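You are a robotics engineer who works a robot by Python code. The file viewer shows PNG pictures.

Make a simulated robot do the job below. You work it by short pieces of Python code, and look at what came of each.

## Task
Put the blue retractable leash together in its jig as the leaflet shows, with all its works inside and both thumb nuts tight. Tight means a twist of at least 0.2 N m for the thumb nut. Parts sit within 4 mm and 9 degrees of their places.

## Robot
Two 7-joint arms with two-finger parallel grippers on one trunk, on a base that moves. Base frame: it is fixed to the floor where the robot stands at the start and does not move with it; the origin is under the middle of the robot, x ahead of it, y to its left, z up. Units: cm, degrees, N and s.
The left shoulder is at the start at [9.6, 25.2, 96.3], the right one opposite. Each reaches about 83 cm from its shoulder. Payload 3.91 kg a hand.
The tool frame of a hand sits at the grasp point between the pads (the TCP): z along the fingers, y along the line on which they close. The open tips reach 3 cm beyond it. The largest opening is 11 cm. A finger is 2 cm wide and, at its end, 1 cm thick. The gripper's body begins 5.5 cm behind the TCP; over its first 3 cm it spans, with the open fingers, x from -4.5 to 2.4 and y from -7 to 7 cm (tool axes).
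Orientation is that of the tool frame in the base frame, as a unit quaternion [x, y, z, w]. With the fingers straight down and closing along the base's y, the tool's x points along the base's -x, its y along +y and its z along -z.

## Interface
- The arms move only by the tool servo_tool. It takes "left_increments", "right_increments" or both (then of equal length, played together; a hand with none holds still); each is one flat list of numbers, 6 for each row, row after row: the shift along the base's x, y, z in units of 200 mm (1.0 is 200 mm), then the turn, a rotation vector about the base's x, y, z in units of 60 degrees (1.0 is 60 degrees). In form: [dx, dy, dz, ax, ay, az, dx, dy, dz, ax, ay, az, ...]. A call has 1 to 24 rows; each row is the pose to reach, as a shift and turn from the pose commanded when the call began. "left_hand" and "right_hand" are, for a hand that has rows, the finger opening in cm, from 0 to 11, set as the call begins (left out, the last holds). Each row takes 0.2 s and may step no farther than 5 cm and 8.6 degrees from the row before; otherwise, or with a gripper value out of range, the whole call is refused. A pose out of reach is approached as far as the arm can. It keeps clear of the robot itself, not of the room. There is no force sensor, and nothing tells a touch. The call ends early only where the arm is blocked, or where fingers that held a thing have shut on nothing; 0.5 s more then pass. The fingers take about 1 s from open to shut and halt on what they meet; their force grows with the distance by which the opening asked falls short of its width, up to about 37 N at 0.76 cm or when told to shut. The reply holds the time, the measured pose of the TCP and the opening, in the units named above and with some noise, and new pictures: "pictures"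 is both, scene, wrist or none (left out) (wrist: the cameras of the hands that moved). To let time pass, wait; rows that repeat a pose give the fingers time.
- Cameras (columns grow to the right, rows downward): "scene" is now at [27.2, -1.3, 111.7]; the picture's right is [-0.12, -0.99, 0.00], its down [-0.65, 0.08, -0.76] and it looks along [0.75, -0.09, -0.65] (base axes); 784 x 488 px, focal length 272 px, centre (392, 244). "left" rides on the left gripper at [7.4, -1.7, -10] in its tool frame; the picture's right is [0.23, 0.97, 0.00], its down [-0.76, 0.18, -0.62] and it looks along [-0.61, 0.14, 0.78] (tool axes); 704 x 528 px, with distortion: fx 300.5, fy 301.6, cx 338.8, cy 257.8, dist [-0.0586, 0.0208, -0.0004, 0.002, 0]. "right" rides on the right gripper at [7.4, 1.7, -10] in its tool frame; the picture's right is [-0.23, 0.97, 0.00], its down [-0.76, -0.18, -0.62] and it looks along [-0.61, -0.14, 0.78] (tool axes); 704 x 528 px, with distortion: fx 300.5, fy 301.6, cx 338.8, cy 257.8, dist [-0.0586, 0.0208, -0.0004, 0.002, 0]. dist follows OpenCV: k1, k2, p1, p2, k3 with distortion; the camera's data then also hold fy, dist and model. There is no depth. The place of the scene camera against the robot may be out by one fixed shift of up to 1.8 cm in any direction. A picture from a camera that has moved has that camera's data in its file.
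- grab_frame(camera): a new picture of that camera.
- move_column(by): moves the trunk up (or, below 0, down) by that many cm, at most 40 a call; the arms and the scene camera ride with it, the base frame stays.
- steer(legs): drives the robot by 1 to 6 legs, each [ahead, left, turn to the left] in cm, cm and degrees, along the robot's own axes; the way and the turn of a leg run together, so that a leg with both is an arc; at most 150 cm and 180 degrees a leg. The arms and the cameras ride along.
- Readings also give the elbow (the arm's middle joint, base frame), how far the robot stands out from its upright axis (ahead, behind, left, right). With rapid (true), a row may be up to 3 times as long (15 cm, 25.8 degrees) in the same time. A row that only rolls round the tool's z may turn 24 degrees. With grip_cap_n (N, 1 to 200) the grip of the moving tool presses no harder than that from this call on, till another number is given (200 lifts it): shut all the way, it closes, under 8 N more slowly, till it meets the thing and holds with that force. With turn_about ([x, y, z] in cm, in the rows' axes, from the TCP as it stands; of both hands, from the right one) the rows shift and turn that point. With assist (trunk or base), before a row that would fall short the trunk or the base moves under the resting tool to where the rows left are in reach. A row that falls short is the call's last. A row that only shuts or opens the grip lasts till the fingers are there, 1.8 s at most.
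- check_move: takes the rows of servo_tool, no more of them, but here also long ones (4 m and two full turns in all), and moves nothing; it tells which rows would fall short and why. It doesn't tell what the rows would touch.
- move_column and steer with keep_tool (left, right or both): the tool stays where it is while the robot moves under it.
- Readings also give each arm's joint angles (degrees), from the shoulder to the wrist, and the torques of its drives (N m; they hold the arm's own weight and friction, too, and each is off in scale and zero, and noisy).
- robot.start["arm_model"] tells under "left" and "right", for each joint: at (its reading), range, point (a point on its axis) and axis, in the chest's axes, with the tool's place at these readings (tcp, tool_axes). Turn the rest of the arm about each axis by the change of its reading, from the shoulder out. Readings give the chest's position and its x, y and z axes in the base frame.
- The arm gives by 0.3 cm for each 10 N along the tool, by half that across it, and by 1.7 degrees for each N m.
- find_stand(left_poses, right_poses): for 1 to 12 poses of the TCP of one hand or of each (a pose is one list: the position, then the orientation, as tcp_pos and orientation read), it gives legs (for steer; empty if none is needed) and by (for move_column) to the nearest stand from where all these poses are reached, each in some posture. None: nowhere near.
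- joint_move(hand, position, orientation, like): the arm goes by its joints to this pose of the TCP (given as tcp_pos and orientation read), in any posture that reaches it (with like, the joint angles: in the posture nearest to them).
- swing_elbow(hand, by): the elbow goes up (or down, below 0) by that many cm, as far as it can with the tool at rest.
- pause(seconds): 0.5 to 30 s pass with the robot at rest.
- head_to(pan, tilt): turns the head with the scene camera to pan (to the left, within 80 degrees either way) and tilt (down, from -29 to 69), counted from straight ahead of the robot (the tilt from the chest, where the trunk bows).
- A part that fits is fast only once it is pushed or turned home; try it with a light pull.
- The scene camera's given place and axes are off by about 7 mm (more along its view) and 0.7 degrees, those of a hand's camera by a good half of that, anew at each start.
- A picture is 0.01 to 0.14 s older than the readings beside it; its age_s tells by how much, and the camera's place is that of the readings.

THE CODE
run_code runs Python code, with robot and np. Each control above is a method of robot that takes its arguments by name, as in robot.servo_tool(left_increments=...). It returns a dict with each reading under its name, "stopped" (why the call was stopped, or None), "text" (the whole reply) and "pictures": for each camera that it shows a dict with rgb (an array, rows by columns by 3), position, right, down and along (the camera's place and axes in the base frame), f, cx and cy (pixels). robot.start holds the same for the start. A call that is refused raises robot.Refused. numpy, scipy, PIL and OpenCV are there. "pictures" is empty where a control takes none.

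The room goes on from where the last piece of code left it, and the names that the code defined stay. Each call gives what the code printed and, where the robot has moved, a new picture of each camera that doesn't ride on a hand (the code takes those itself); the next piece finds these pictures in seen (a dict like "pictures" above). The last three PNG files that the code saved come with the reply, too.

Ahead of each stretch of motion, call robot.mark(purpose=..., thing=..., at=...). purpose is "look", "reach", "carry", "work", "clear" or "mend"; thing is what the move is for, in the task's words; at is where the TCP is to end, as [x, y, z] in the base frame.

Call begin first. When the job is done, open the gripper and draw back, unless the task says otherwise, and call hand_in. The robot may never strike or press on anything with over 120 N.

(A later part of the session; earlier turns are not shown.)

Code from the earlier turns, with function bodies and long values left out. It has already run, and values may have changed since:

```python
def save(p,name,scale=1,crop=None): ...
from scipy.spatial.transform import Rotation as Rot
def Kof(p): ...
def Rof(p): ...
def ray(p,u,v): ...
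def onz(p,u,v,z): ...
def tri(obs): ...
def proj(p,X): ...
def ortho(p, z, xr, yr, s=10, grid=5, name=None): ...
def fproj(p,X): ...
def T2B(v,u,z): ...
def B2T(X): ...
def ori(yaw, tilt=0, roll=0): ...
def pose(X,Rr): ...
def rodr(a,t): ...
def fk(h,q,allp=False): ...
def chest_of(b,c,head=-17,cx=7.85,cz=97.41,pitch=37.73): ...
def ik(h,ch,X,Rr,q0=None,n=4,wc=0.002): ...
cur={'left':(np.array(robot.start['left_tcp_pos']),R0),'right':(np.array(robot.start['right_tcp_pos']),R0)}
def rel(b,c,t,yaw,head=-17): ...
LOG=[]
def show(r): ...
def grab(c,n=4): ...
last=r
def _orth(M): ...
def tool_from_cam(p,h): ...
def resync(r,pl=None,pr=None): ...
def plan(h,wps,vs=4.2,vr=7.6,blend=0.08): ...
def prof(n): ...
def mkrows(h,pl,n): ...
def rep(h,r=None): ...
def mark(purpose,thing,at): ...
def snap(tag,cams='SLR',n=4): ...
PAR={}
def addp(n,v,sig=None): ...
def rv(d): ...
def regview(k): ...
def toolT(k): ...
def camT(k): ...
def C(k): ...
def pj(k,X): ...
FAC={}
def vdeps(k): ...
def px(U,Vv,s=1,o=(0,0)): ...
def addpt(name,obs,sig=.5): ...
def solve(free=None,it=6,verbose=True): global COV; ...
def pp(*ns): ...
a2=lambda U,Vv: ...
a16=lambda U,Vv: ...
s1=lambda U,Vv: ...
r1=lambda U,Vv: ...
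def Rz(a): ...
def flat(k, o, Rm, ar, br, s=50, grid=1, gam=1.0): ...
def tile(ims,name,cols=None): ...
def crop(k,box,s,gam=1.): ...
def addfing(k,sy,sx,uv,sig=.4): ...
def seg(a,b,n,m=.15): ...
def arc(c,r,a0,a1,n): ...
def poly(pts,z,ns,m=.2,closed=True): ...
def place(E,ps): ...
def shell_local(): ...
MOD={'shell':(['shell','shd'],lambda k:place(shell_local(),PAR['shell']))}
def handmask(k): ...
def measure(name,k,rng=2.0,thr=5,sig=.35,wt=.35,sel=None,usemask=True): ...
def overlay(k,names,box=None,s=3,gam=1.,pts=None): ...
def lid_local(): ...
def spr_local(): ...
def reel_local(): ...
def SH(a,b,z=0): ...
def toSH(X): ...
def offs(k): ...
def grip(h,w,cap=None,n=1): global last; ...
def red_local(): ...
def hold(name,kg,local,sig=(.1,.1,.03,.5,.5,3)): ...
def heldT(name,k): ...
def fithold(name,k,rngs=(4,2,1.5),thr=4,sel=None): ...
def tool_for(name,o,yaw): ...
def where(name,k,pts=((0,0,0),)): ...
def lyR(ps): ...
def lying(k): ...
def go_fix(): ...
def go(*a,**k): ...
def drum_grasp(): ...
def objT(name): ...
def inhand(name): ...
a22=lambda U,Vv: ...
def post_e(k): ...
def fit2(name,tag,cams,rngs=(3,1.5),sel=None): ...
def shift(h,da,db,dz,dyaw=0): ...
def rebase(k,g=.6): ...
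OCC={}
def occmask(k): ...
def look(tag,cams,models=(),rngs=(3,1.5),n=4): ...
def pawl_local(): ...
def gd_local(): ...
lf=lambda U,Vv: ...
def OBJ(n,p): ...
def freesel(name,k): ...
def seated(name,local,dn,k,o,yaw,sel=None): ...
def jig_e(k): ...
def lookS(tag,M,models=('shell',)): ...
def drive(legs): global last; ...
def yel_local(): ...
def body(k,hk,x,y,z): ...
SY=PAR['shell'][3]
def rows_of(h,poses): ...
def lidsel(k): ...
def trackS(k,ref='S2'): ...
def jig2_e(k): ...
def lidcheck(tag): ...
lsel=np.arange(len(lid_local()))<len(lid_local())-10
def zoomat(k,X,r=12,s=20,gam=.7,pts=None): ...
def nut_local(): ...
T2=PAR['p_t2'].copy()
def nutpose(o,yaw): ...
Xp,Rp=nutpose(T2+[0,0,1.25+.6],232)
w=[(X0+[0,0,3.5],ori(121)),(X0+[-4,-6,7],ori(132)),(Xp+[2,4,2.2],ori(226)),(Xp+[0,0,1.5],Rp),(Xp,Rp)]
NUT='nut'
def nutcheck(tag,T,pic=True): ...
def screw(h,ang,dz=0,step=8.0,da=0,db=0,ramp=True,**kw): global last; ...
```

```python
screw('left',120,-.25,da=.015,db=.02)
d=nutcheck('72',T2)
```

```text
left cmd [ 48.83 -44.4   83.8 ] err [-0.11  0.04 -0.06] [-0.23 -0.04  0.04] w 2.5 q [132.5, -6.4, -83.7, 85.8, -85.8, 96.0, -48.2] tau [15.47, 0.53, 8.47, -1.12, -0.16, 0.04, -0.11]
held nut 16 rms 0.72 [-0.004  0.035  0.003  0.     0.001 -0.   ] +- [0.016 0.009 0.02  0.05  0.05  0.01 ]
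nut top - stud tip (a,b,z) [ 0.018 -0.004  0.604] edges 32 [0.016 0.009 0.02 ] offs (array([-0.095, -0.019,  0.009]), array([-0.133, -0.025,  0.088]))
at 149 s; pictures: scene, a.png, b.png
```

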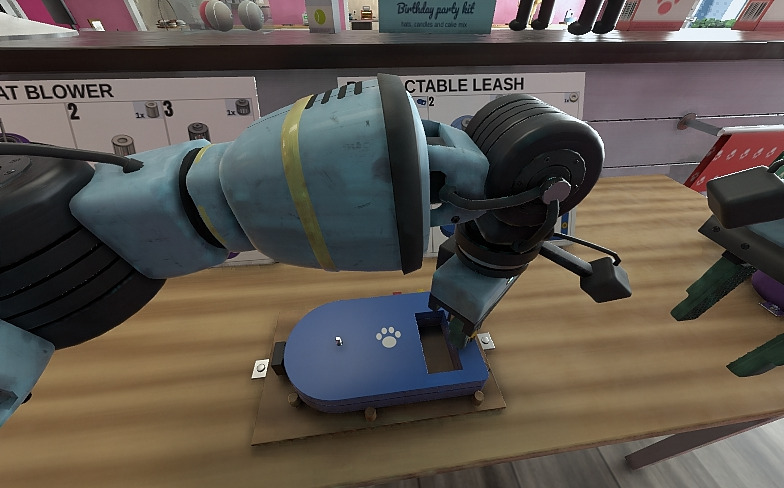

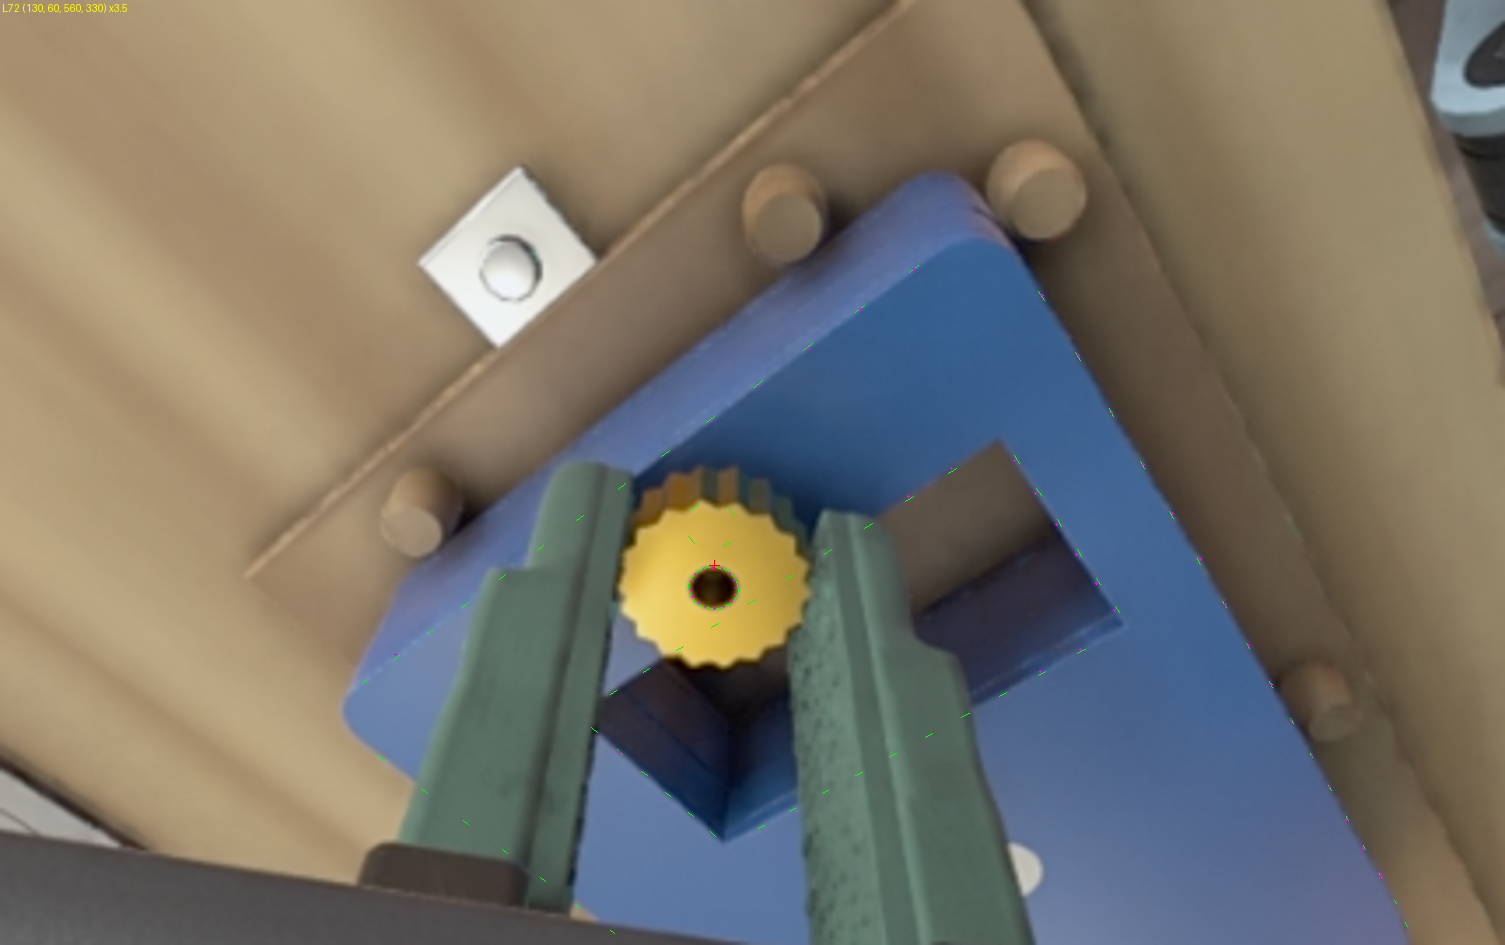

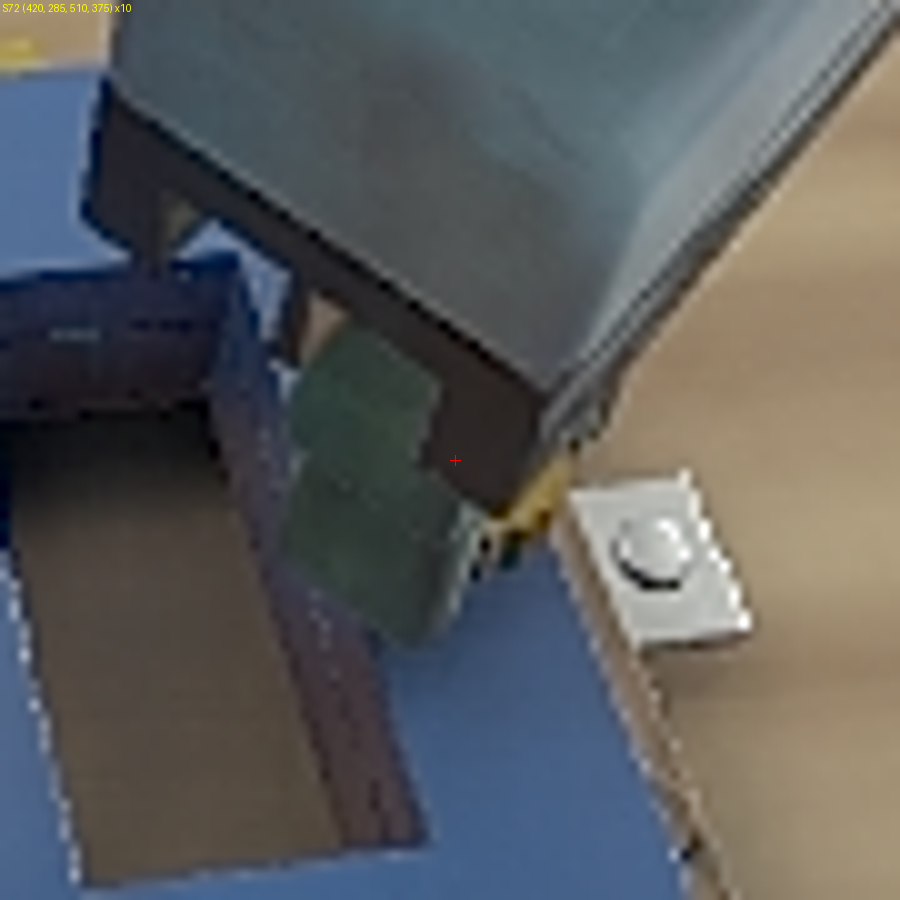

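```python
screw('left',112,-.24)
d=nutcheck('73',T2)
tile([crop(k,(295,185,375,260),4.8,.7) for k in ['L70','L71','L72','L73']],'c.png')
```

```text
left cmd [ 48.83 -44.4   83.56] err [-0.11  0.02  0.15] [-0.08  0.08  0.  ] w 2.5 q [130.5, -6.7, -81.7, 85.7, -87.7, 98.0, -160.4] tau [13.66, -0.05, 6.58, -0.48, -0.1, 0.08, -0.07]
held nut 16 rms 0.86 [-0.007  0.039  0.003  0.     0.001 -0.   ] +- [0.016 0.009 0.02  0.05  0.05  0.01 ]
nut top - stud tip (a,b,z) [ 0.038 -0.006  0.607] edges 47 [0.016 0.009 0.02 ] offs (array([-0.115, -0.015,  0.251]), array([-0.064,  0.053, -0.027]))
at 153 s; pictures: scene, a.png, b.png, c.png
```

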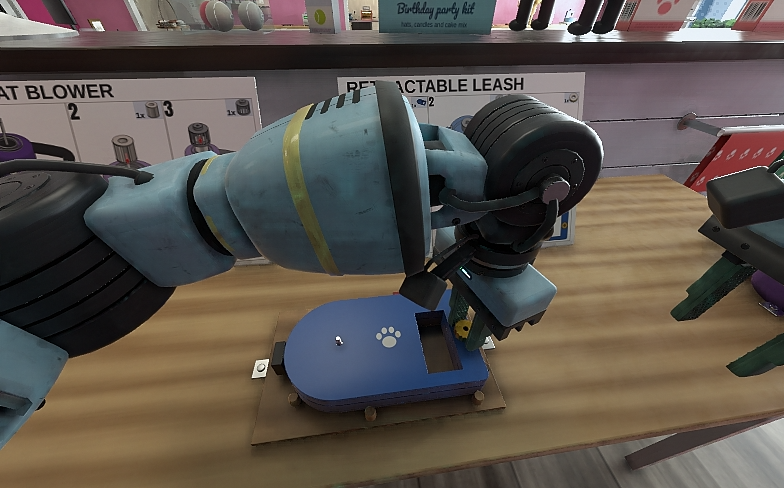

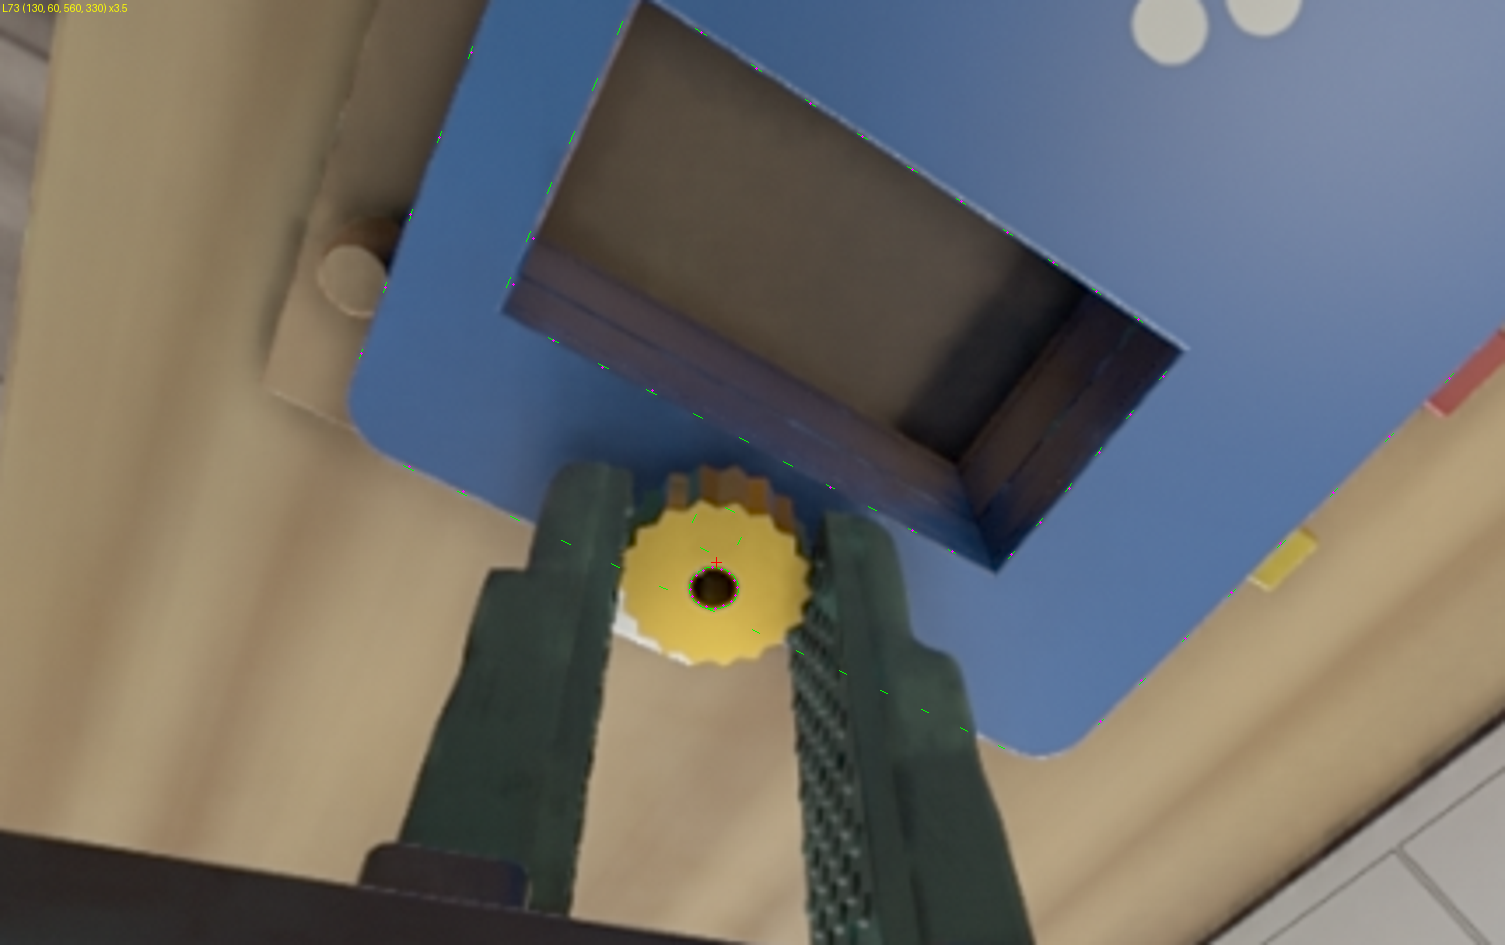

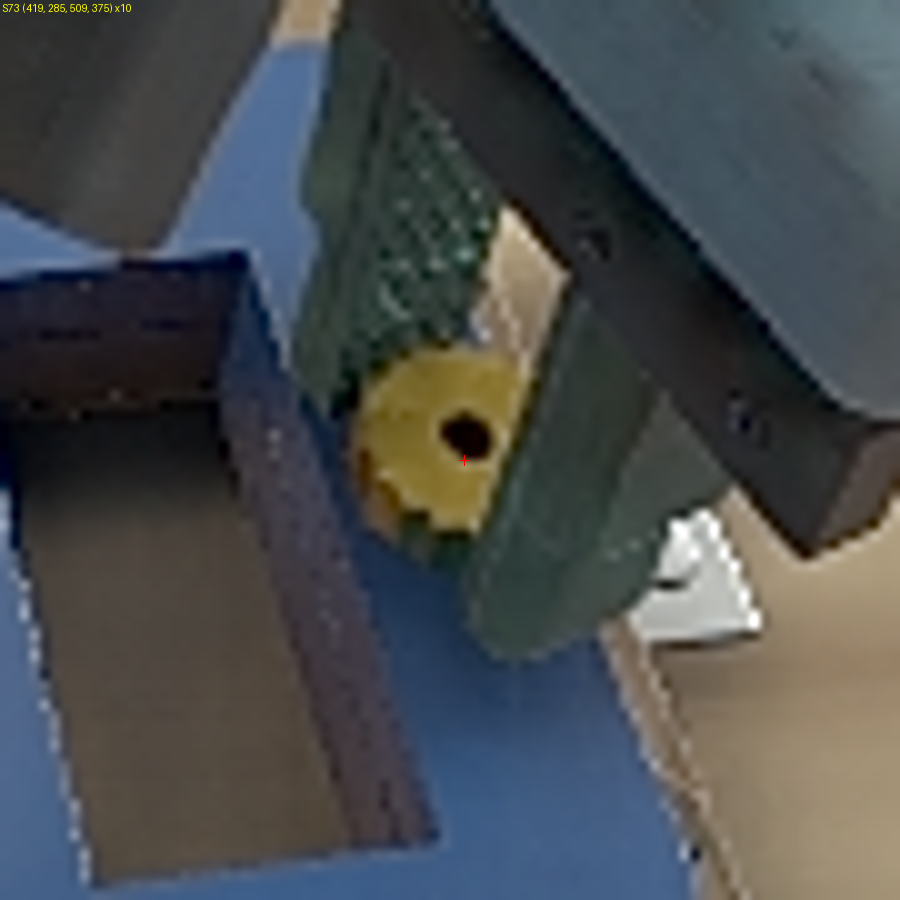

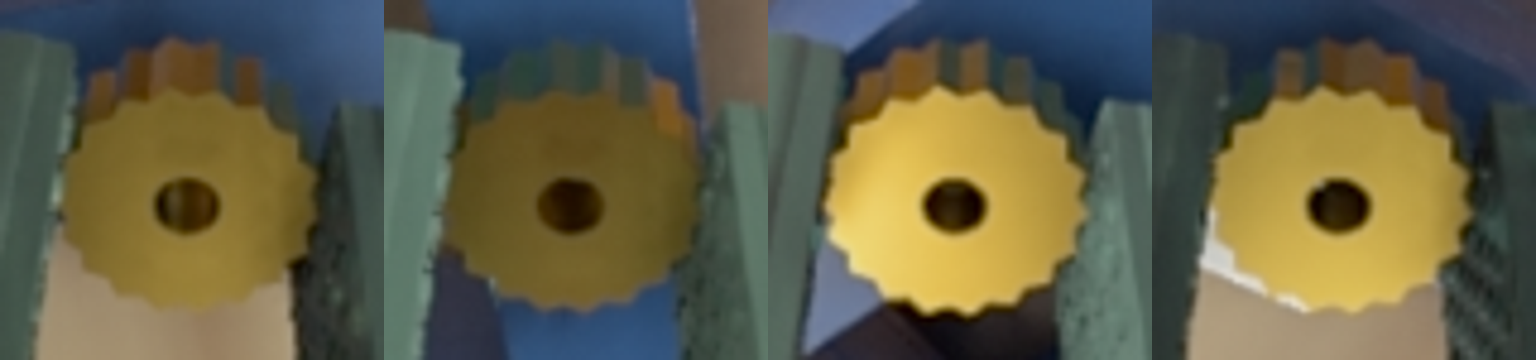

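```python
def spin(h,ang,dz0=0,dz1=0,step=23,lat=(0,0),**kw):
    # roll about the tool's z; small shifts ride on the first and the last row
    global last
    X0,Rc=cur[h];ax=Rc.apply([0,0,1]);s=np.sign(ang);A=abs(ang)
    m=int(np.ceil((A-40)/step));st=[5,15]+[(A-40)/m]*m+[15,5];an=np.cumsum(st)*s
    rows=[];d0=np.array([0,0,dz0]);d1=d0+Rz(SY)@np.array([*lat,dz1])
    for i,a in enumerate(an): rows+=list((d1 if i==len(an)-1 else d0)/20)+list(ax*a/60)
    r=robot.servo_tool(**{h+'_increments':[float(a) for a in rows]},**kw);last=r
    cur[h]=(X0+d1,Rot.from_rotvec(ax*ang,degrees=True)*Rc);r['cmd']=dict(cur);LOG.append(r);rep(h)
    if r['stopped']:
        print(r['text']);cur[h]=(np.array(r[h+'_tcp_pos']),Rot.from_quat(r[h+'_orientation']));r['cmd']=dict(cur)
    return r
go(left=[shift('left',0,0,.24)],lh=3.8,n=2)
spin('left',-324,dz0=.2)
addp('nutA',[*(T2+[0,0,.6]),0],[.03,.03,.3,.01]);MOD['nutA']=(['nutA'],lambda k:place(nut_local(),PAR['nutA']))
def nutfree(tag,name,T):
    k='L'+tag;look(tag,'L')
    for rng in (3,1.5):
        n=measure('lid2',k,rng,sel=lsel);solve(free=['v_'+k],verbose=False)
    for rng in (5,3,1.5): measure(name,k,rng,usemask=False,wt=.7);solve(free=[name],verbose=False)
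    del FAC[(name,k)]
    X,Rm=toolT(k);print('nut - tip',(Rz(SY).T@(PAR[name][:3]-T)).round(3),'in tool',(Rm.T@(PAR[name][:3]-X)).round(3),'tcp-tip',(Rz(SY).T@(X-T)).round(3),offs(k))
    overlay(k,['lid2',name],(130,60,560,330),3.5,.7,pts=[T]).save('a.png')
nutfree('74','nutA',T2)
```

```text
left cmd [ 48.83 -44.4   83.8 ] err [-0.02 -0.08  0.05] [-0.   -0.    0.32] w 3.82 q [130.6, -6.7, -81.7, 85.5, -87.7, 98.1, -160.1] tau [15.91, -0.1, 8.37, -0.34, -0.02, -0.02, 0.01]
left cmd [ 48.83 -44.4   84.  ] err [-0.12  0.06 -0.12] [-0.25 -0.26  0.36] w 3.82 q [141.1, -6.0, -92.6, 86.0, -76.7, 86.8, 162.7] tau [15.07, 2.38, 8.46, -2.34, 0.05, 0.08, -0.07]
nut - tip [ 0.006 -0.028  0.667] in tool [-0.019  0.002  2.119] tcp-tip [-0.021 -0.037  2.786] (array([-0.113,  0.038, -0.009]), array([-0.301, -0.287,  0.318]))
at 158 s; pictures: scene, a.png
```

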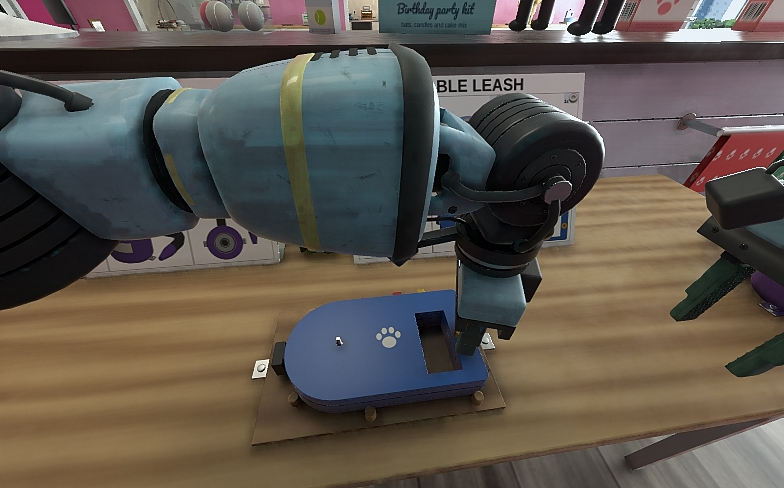

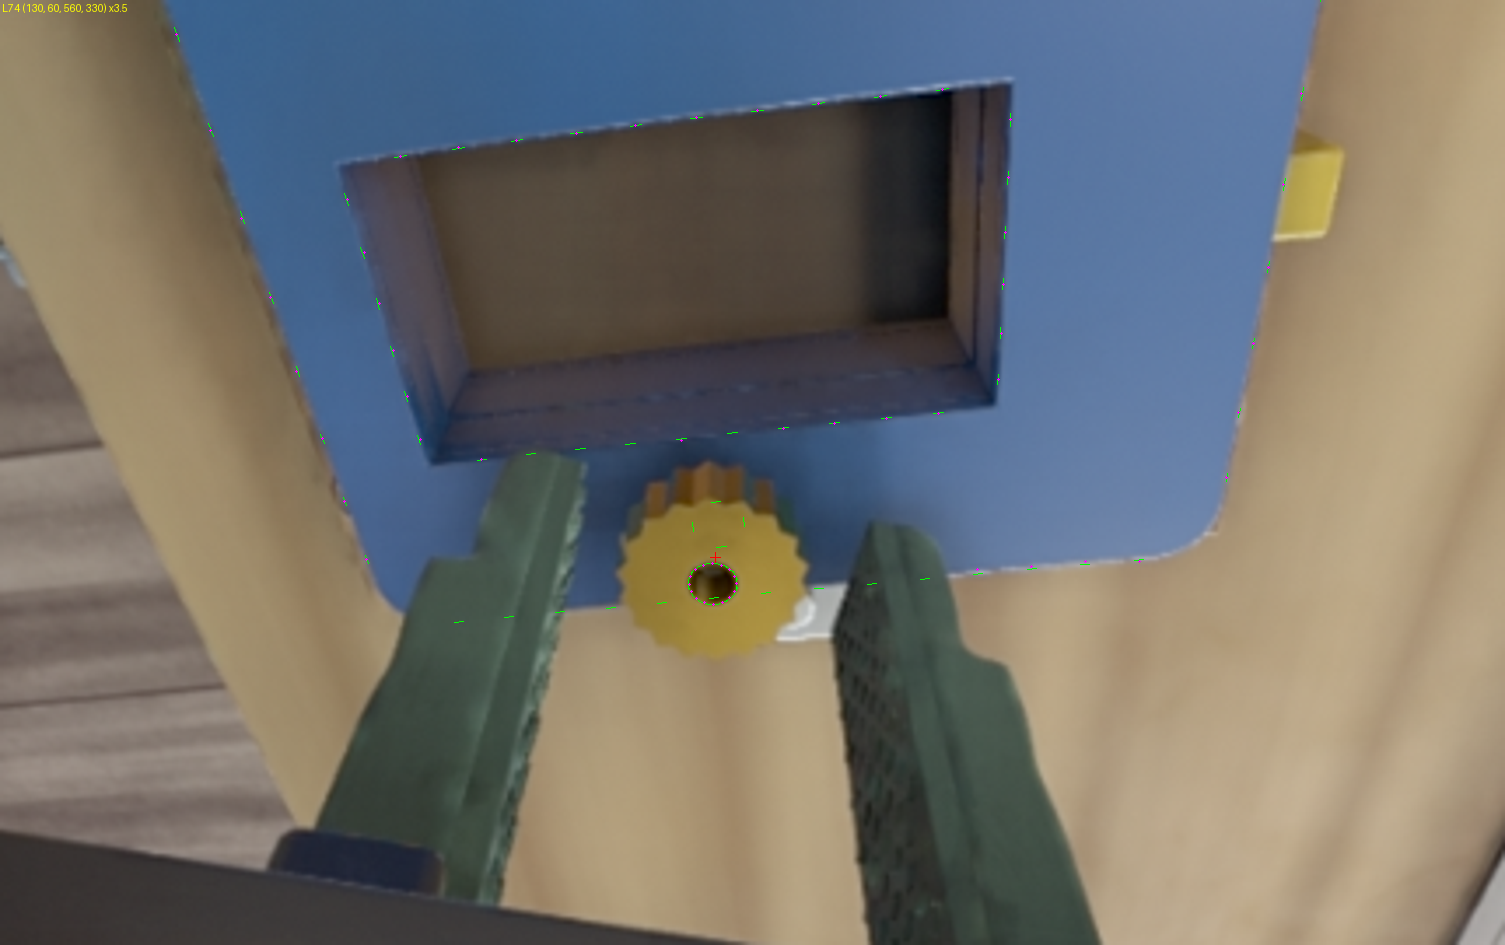

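```python
mark('work','thumb nut',cur['left'][0])
grip('left',0,cap=20)
print(last['left_joint torques'],last['left_grip_width'])
r=spin('left',324,dz0=-0.08,dz1=-0.05)
print(r['left_joint torques'],r['left_grip_width'],r['left_joint angles'])
nutfree('75','nutA',T2)
```

```text
left cmd [ 48.83 -44.4   84.  ] err [-0.12  0.07 -0.12] [-0.15 -0.21  0.26] w 2.48 q [141.1, -6.0, -92.6, 86.0, -76.6, 86.9, 162.7] tau [15.54, 2.09, 8.2, -1.98, -0.03, 0.01, -0.04]
[15.54, 2.09, 8.2, -1.98, -0.03, 0.01, -0.04] 2.48
left cmd [ 48.83 -44.4   83.87] err [ 0.01 -0.01 -0.08] [-0.16 -0.16  0.  ] w 2.48 q [130.6, -6.7, -81.8, 85.8, -88.0, 98.1, -160.2] tau [15.49, 0.37, 8.5, -0.51, 0.05, 0.0, -0.1]
[15.49, 0.37, 8.5, -0.51, 0.05, 0.0, -0.1] 2.48 [130.6, -6.7, -81.8, 85.8, -88.0, 98.1, -160.2]
nut - tip [0.004 0.019 0.539] in tool [-0.021  0.002  2.118] tcp-tip [-0.015  0.001  2.657] (array([-0.078,  0.022, -0.008]), array([-0.09 , -0.245, -0.032]))
at 163 s; pictures: scene, a.png
```

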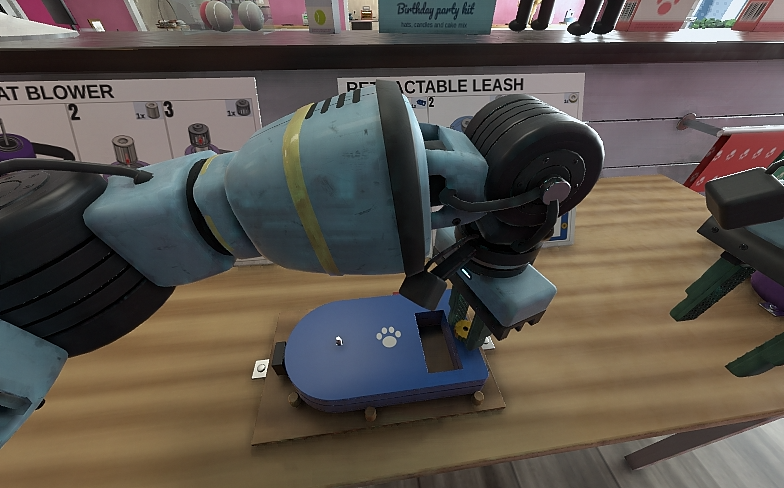

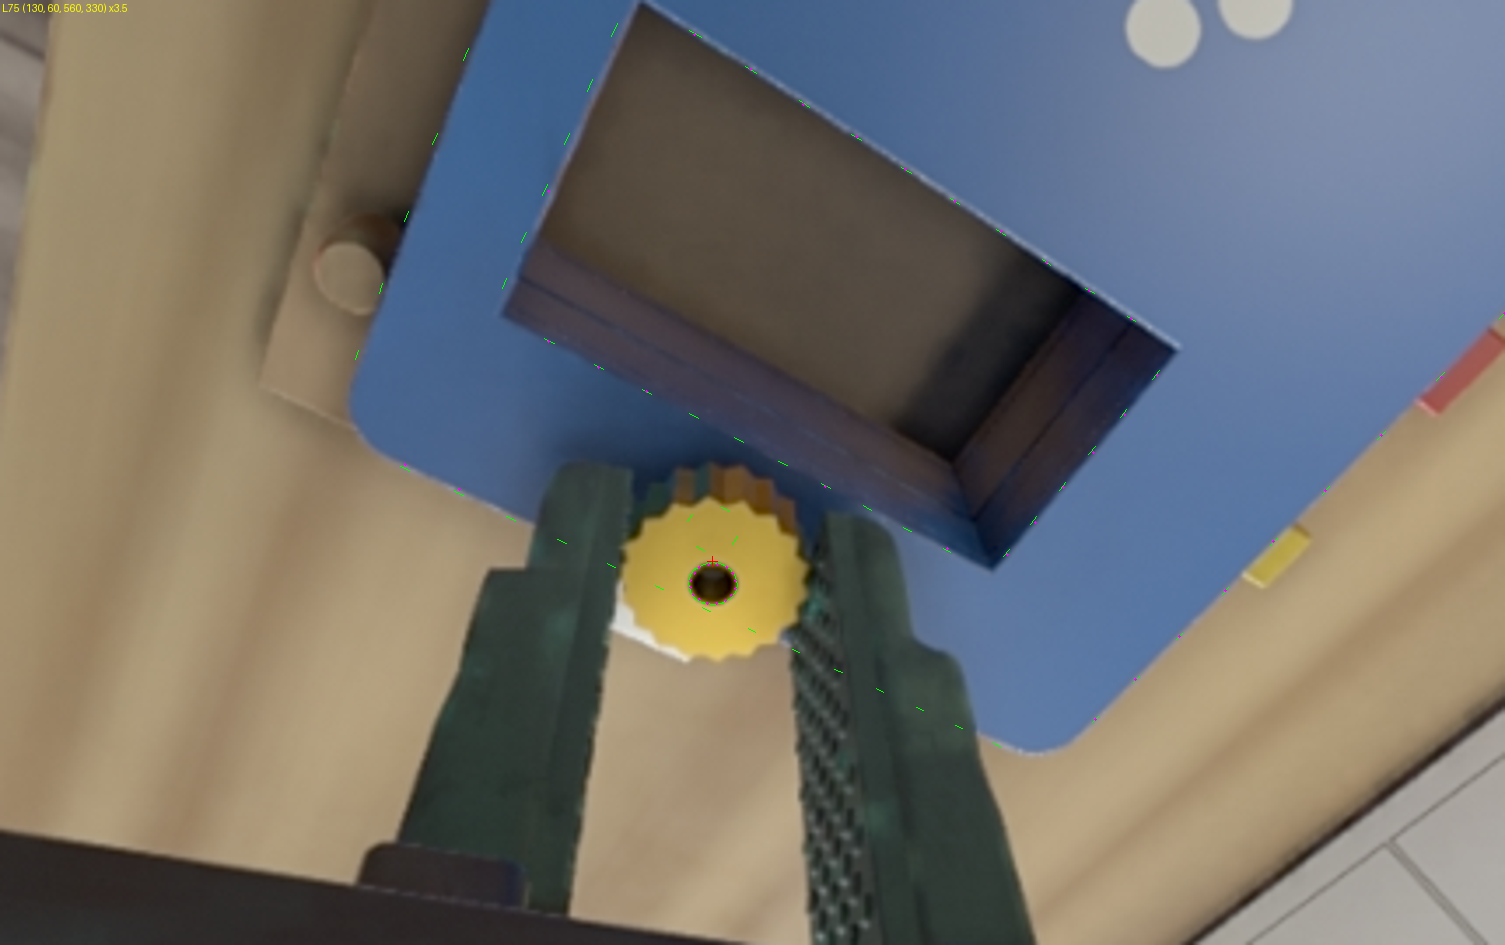

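```python
def stroke(ang=324,cap=15,dz=-0.09):
    grip('left',3.8)
    spin('left',-ang)
    grip('left',0,cap=cap)
    r=spin('left',ang,dz0=dz/2,dz1=dz/2)
    return r
mark('work','thumb nut',cur['left'][0]+[0,0,-.09])
r=stroke()
nutfree('76','nutA',T2)
```

```text
left cmd [ 48.83 -44.4   83.87] err [ 0.01 -0.02 -0.08] [-0.16 -0.16  0.  ] w 3.81 q [130.6, -6.7, -81.8, 85.7, -87.9, 98.1, -160.2] tau [15.69, 0.42, 8.45, -0.42, -0.04, 0.0, 0.01]
left cmd [ 48.83 -44.4   83.87] err [-0.01 -0.03 -0.09] [-0.05 -0.15  0.26] w 3.81 q [140.1, -6.2, -91.4, 85.6, -77.7, 88.3, 162.8] tau [15.19, 2.04, 8.46, -2.05, 0.03, 0.08, -0.06]
left cmd [ 48.83 -44.4   83.87] err [-0.01 -0.04 -0.1 ] [ 0.05 -0.1   0.26] w 2.49 q [140.1, -6.2, -91.4, 85.6, -77.7, 88.3, 162.8] tau [15.59, 1.83, 8.37, -2.04, -0.05, 0.0, -0.03]
left cmd [ 48.83 -44.4   83.78] err [-0.04 -0.04 -0.1 ] [-0.   -0.   -0.08] w 2.47 q [130.5, -6.7, -81.9, 85.6, -87.8, 98.1, -160.5] tau [15.54, 0.21, 8.47, -0.36, -0.09, 0.05, -0.07]
nut - tip [ 0.015 -0.012  0.447] in tool [-0.004  0.012  2.142] tcp-tip [ 0.017 -0.024  2.59 ] (array([-0.112, -0.002,  0.015]), array([ 0.054, -0.028, -0.095]))
at 172 s; pictures: scene, a.png
```

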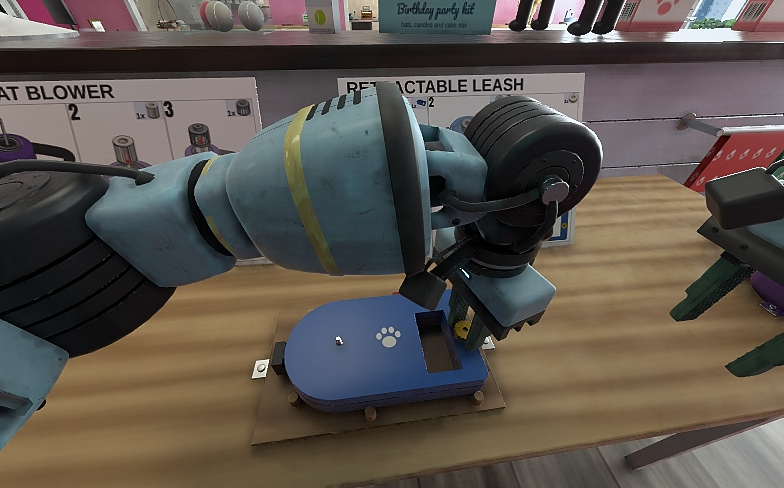

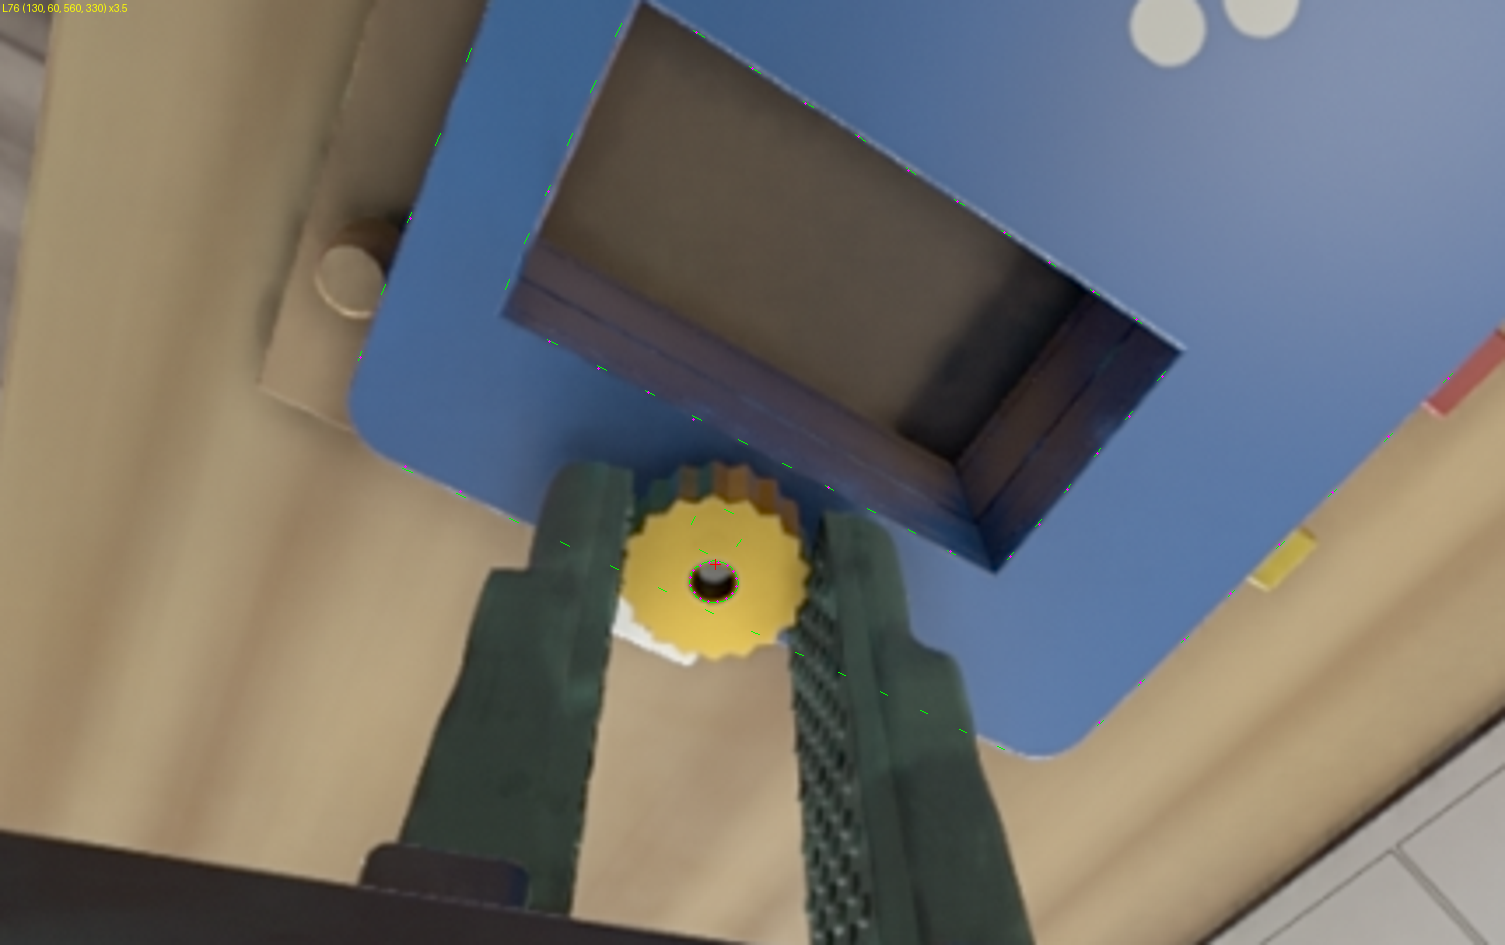

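```python
mark('work','thumb nut',cur['left'][0]+[0,0,-.09])
r=stroke()
nutfree('77','nutA',T2)
```

```text
left cmd [ 48.83 -44.4   83.78] err [-0.04 -0.04 -0.11] [ 0.16 -0.   -0.16] w 3.77 q [130.5, -6.7, -81.9, 85.6, -87.8, 98.1, -160.5] tau [15.92, 0.36, 8.38, -0.35, 0.0, -0.02, 0.01]
left cmd [ 48.83 -44.4   83.78] err [-0.06 -0.06 -0.07] [-0.05  0.1   0.26] w 3.77 q [140.0, -6.2, -91.6, 85.7, -77.6, 88.1, 162.7] tau [15.91, 2.55, 8.01, -1.67, -0.14, -0.06, -0.03]
left cmd [ 48.83 -44.4   83.78] err [-0.06 -0.06 -0.07] [-0.1  -0.05  0.26] w 2.48 q [140.0, -6.2, -91.6, 85.7, -77.7, 88.0, 162.8] tau [15.56, 2.05, 8.31, -1.66, -0.06, -0.02, -0.03]
left cmd [ 48.83 -44.4   83.69] err [-0.21  0.   -0.01] [0.08 0.08 0.16] w 2.47 q [130.4, -6.7, -81.7, 85.7, -88.0, 98.2, -160.1] tau [15.44, 0.3, 8.39, -0.41, -0.1, 0.05, -0.08]
nut - tip [ 0.016 -0.026  0.363] in tool [0.019 0.011 2.199] tcp-tip [ 0.035 -0.03   2.562] (array([-0.123, -0.017,  0.078]), array([-0.031,  0.037,  0.151]))
at 181 s; pictures: scene, a.png
```

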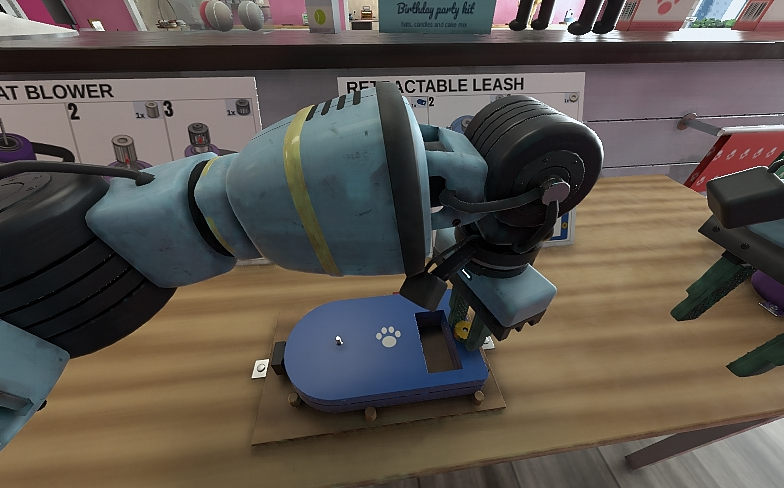

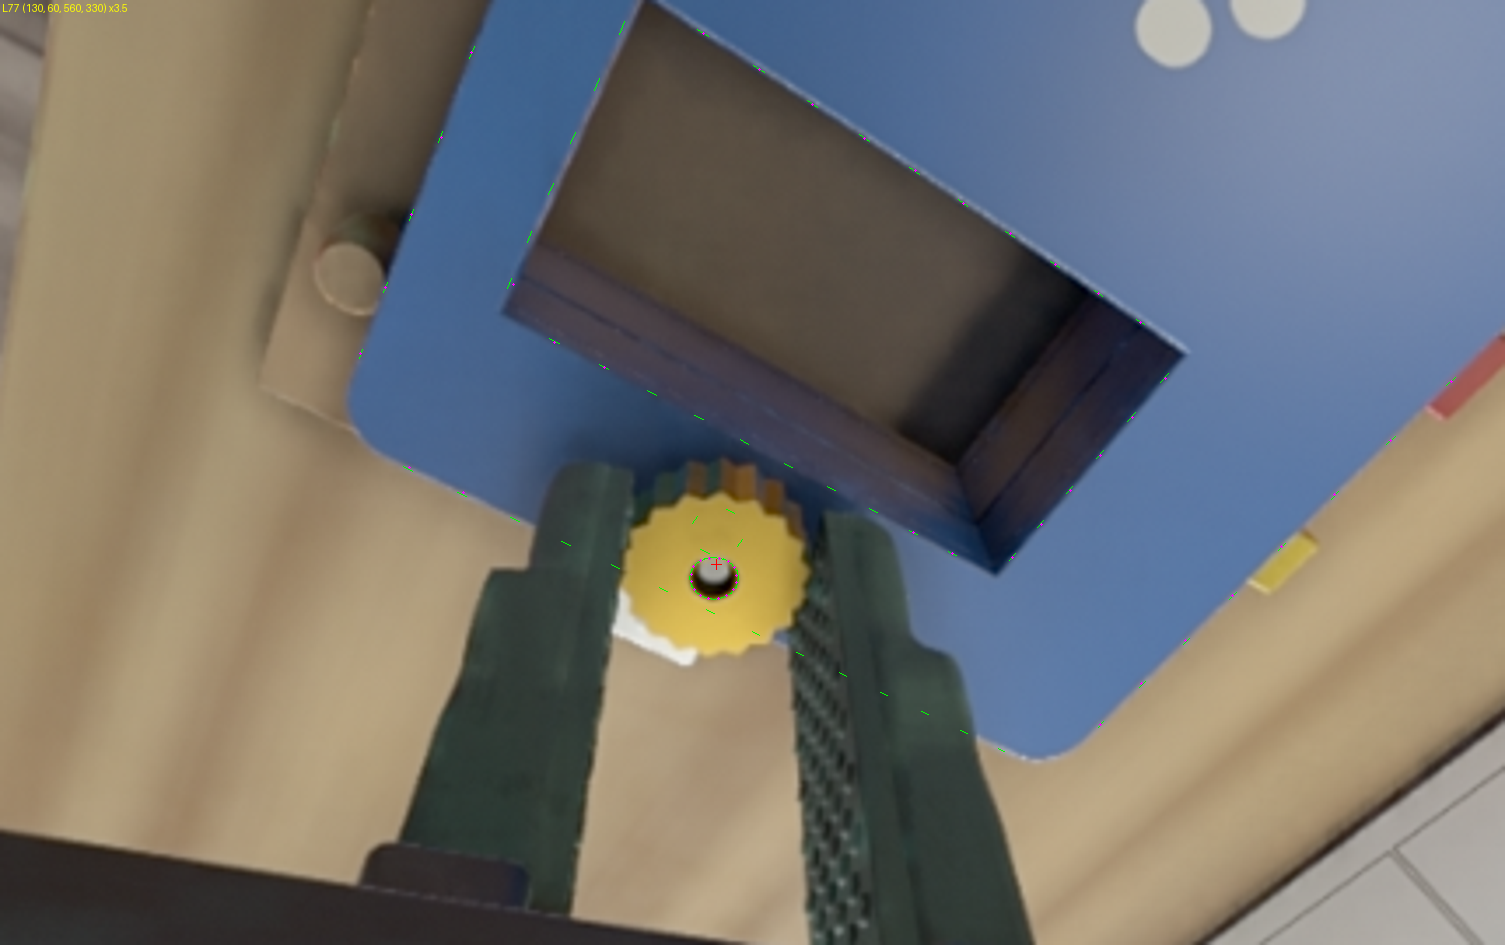

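```python
mark('work','thumb nut',cur['left'][0]+[0,0,-.11])
r=stroke(dz=-.11)
nutfree('78','nutA',T2)
```

```text
left cmd [ 48.83 -44.4   83.69] err [-0.21  0.   -0.01] [-0.   -0.    0.16] w 3.75 q [130.4, -6.7, -81.7, 85.7, -88.0, 98.2, -160.2] tau [16.03, 0.42, 8.39, -0.41, -0.01, -0.01, 0.03]
left cmd [ 48.83 -44.4   83.69] err [-0.12  0.07  0.07] [ 0.1  -0.2   0.41] w 3.75 q [139.6, -6.2, -91.3, 85.8, -78.2, 88.4, 163.1] tau [15.84, 1.91, 8.09, -1.69, -0.07, -0.02, -0.02]
left cmd [ 48.83 -44.4   83.69] err [-0.09 -0.04  0.07] [ 0.1  -0.2   0.16] w 2.54 q [139.7, -6.2, -91.3, 85.8, -78.2, 88.5, 162.8] tau [15.22, 1.45, 8.32, -2.05, -0.03, 0.04, -0.05]
left cmd [ 48.83 -44.4   83.58] err [-0.06 -0.1  -0.01] [ 0.08 -0.08 -0.16] w 2.48 q [130.3, -6.8, -81.7, 85.6, -88.1, 98.3, -160.4] tau [15.82, 0.36, 8.24, -0.23, -0.01, -0.01, 0.04]
nut - tip [-0.004  0.015  0.258] in tool [0.032 0.002 2.127] tcp-tip [0.035 0.02  2.385] (array([-0.075, -0.031,  0.01 ]), array([ 0.156, -0.11 , -0.093]))
at 190 s; pictures: scene, a.png
```

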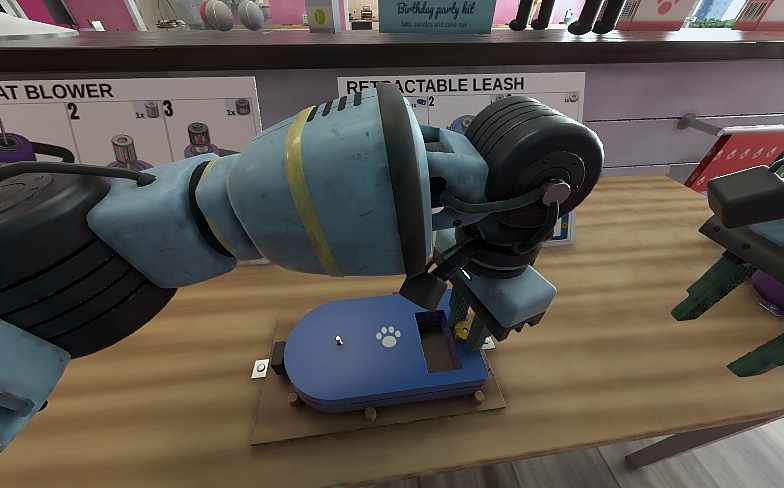

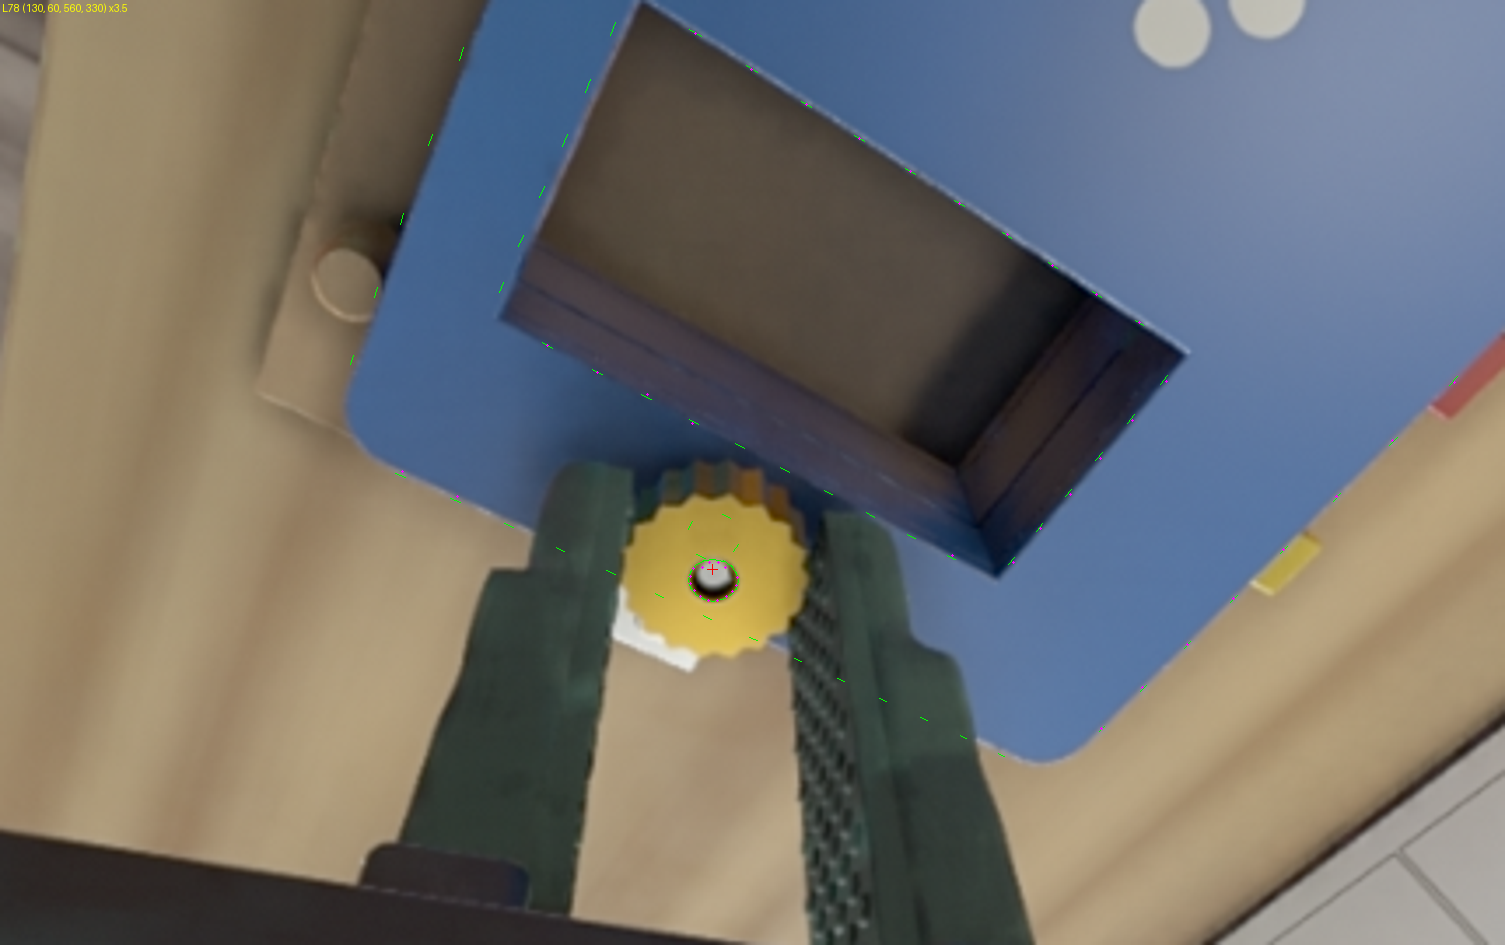

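```python
def tq(n=5):
    T=np.array([robot.grab_frame(camera='left')['left_joint torques'] for i in range(n)])
    return T.mean(0).round(3)
mark('work','thumb nut',cur['left'][0]+[0,0,-.06])
grip('left',3.8)
spin('left',-324)
grip('left',0,cap=18)
print('base',tq())
tot=0
while tot<320:
    r=screw('left',54,dz=0,step=18,ramp=False);tot+=54
    t7=r['left_joint torques'][6]
    if t7<-0.2:
        print(tq());break
print('turned',tot)
nutfree('79','nutA',T2)
```

```text
left cmd [ 48.83 -44.4   83.58] err [-0.06 -0.1  -0.01] [ 0.16 -0.   -0.32] w 3.74 q [130.3, -6.8, -81.7, 85.6, -88.1, 98.3, -160.4] tau [15.83, 0.39, 8.34, -0.48, -0.03, -0.01, 0.03]
left cmd [ 48.83 -44.4   83.58] err [-0.03 -0.1  -0.02] [-0.21  0.15  0.  ] w 3.74 q [139.2, -6.1, -90.7, 85.7, -78.5, 88.8, 162.7] tau [15.1, 2.07, 8.23, -1.78, 0.06, 0.07, -0.05]
left cmd [ 48.83 -44.4   83.58] err [-0.02 -0.09 -0.03] [-0.21  0.15  0.1 ] w 2.46 q [139.2, -6.1, -90.7, 85.7, -78.5, 88.9, 162.7] tau [15.59, 1.61, 8.17, -1.72, -0.04, 0.01, -0.03]
Traceback (most recent call last):
  File "code87", line 8, in <module>
    print('base',tq())
                 ~~^^
  File "code87", line 2, in tq
    T=np.array([robot.grab_frame(camera='left')['left_joint torques'] for i in range(n)])
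                ~~~~~~~~~~~~~~~~~~~~~~~~~~~~~~~^^^^^^^^^^^^^^^^^^^^^^
KeyError: 'left_joint torques'
at 196 s; pictures: scene
```

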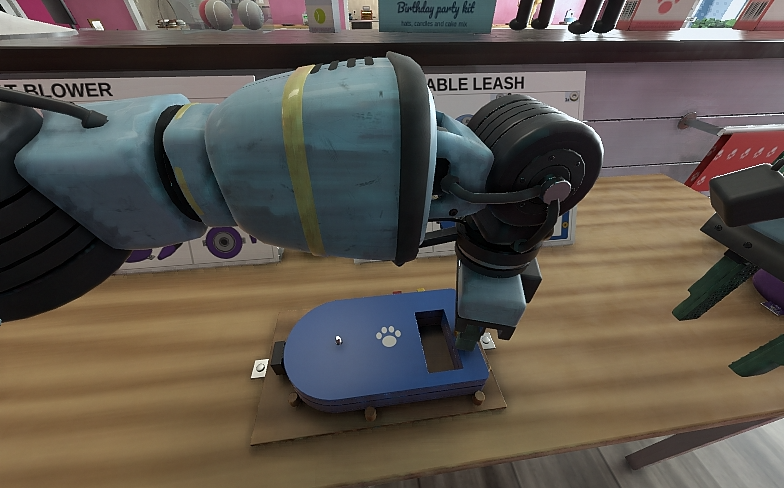

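```python
tot=0
while tot<320:
    r=screw('left',54,dz=0,step=18,ramp=False);tot+=54
    t7=r['left_joint torques'][6]
    if t7<-0.2: break
print('turned',tot)
nutfree('79','nutA',T2)
```

```text
left cmd [ 48.83 -44.4   83.58] err [-0.04 -0.08  0.05] [0.   0.23 0.  ] w 2.53 q [136.6, -6.2, -88.0, 85.5, -81.2, 91.6, 109.0] tau [15.66, 1.42, 8.46, -0.84, 0.02, -0.06, -0.11]
left cmd [ 48.83 -44.4   83.58] err [-0.03 -0.06 -0.01] [ 0.05  0.36 -0.1 ] w 2.54 q [134.6, -6.4, -85.9, 85.5, -83.3, 93.7, 55.3] tau [15.63, 2.65, 7.74, -1.62, -0.31, 0.54, -0.22]
turned 108
nut - tip [ 0.035 -0.017  0.374] in tool [0.001 0.    2.047] tcp-tip [ 0.032 -0.007  2.421] (array([-0.1  , -0.021,  0.046]), array([ 0.028,  0.315, -0.024]))
at 198 s; pictures: scene, a.png
```

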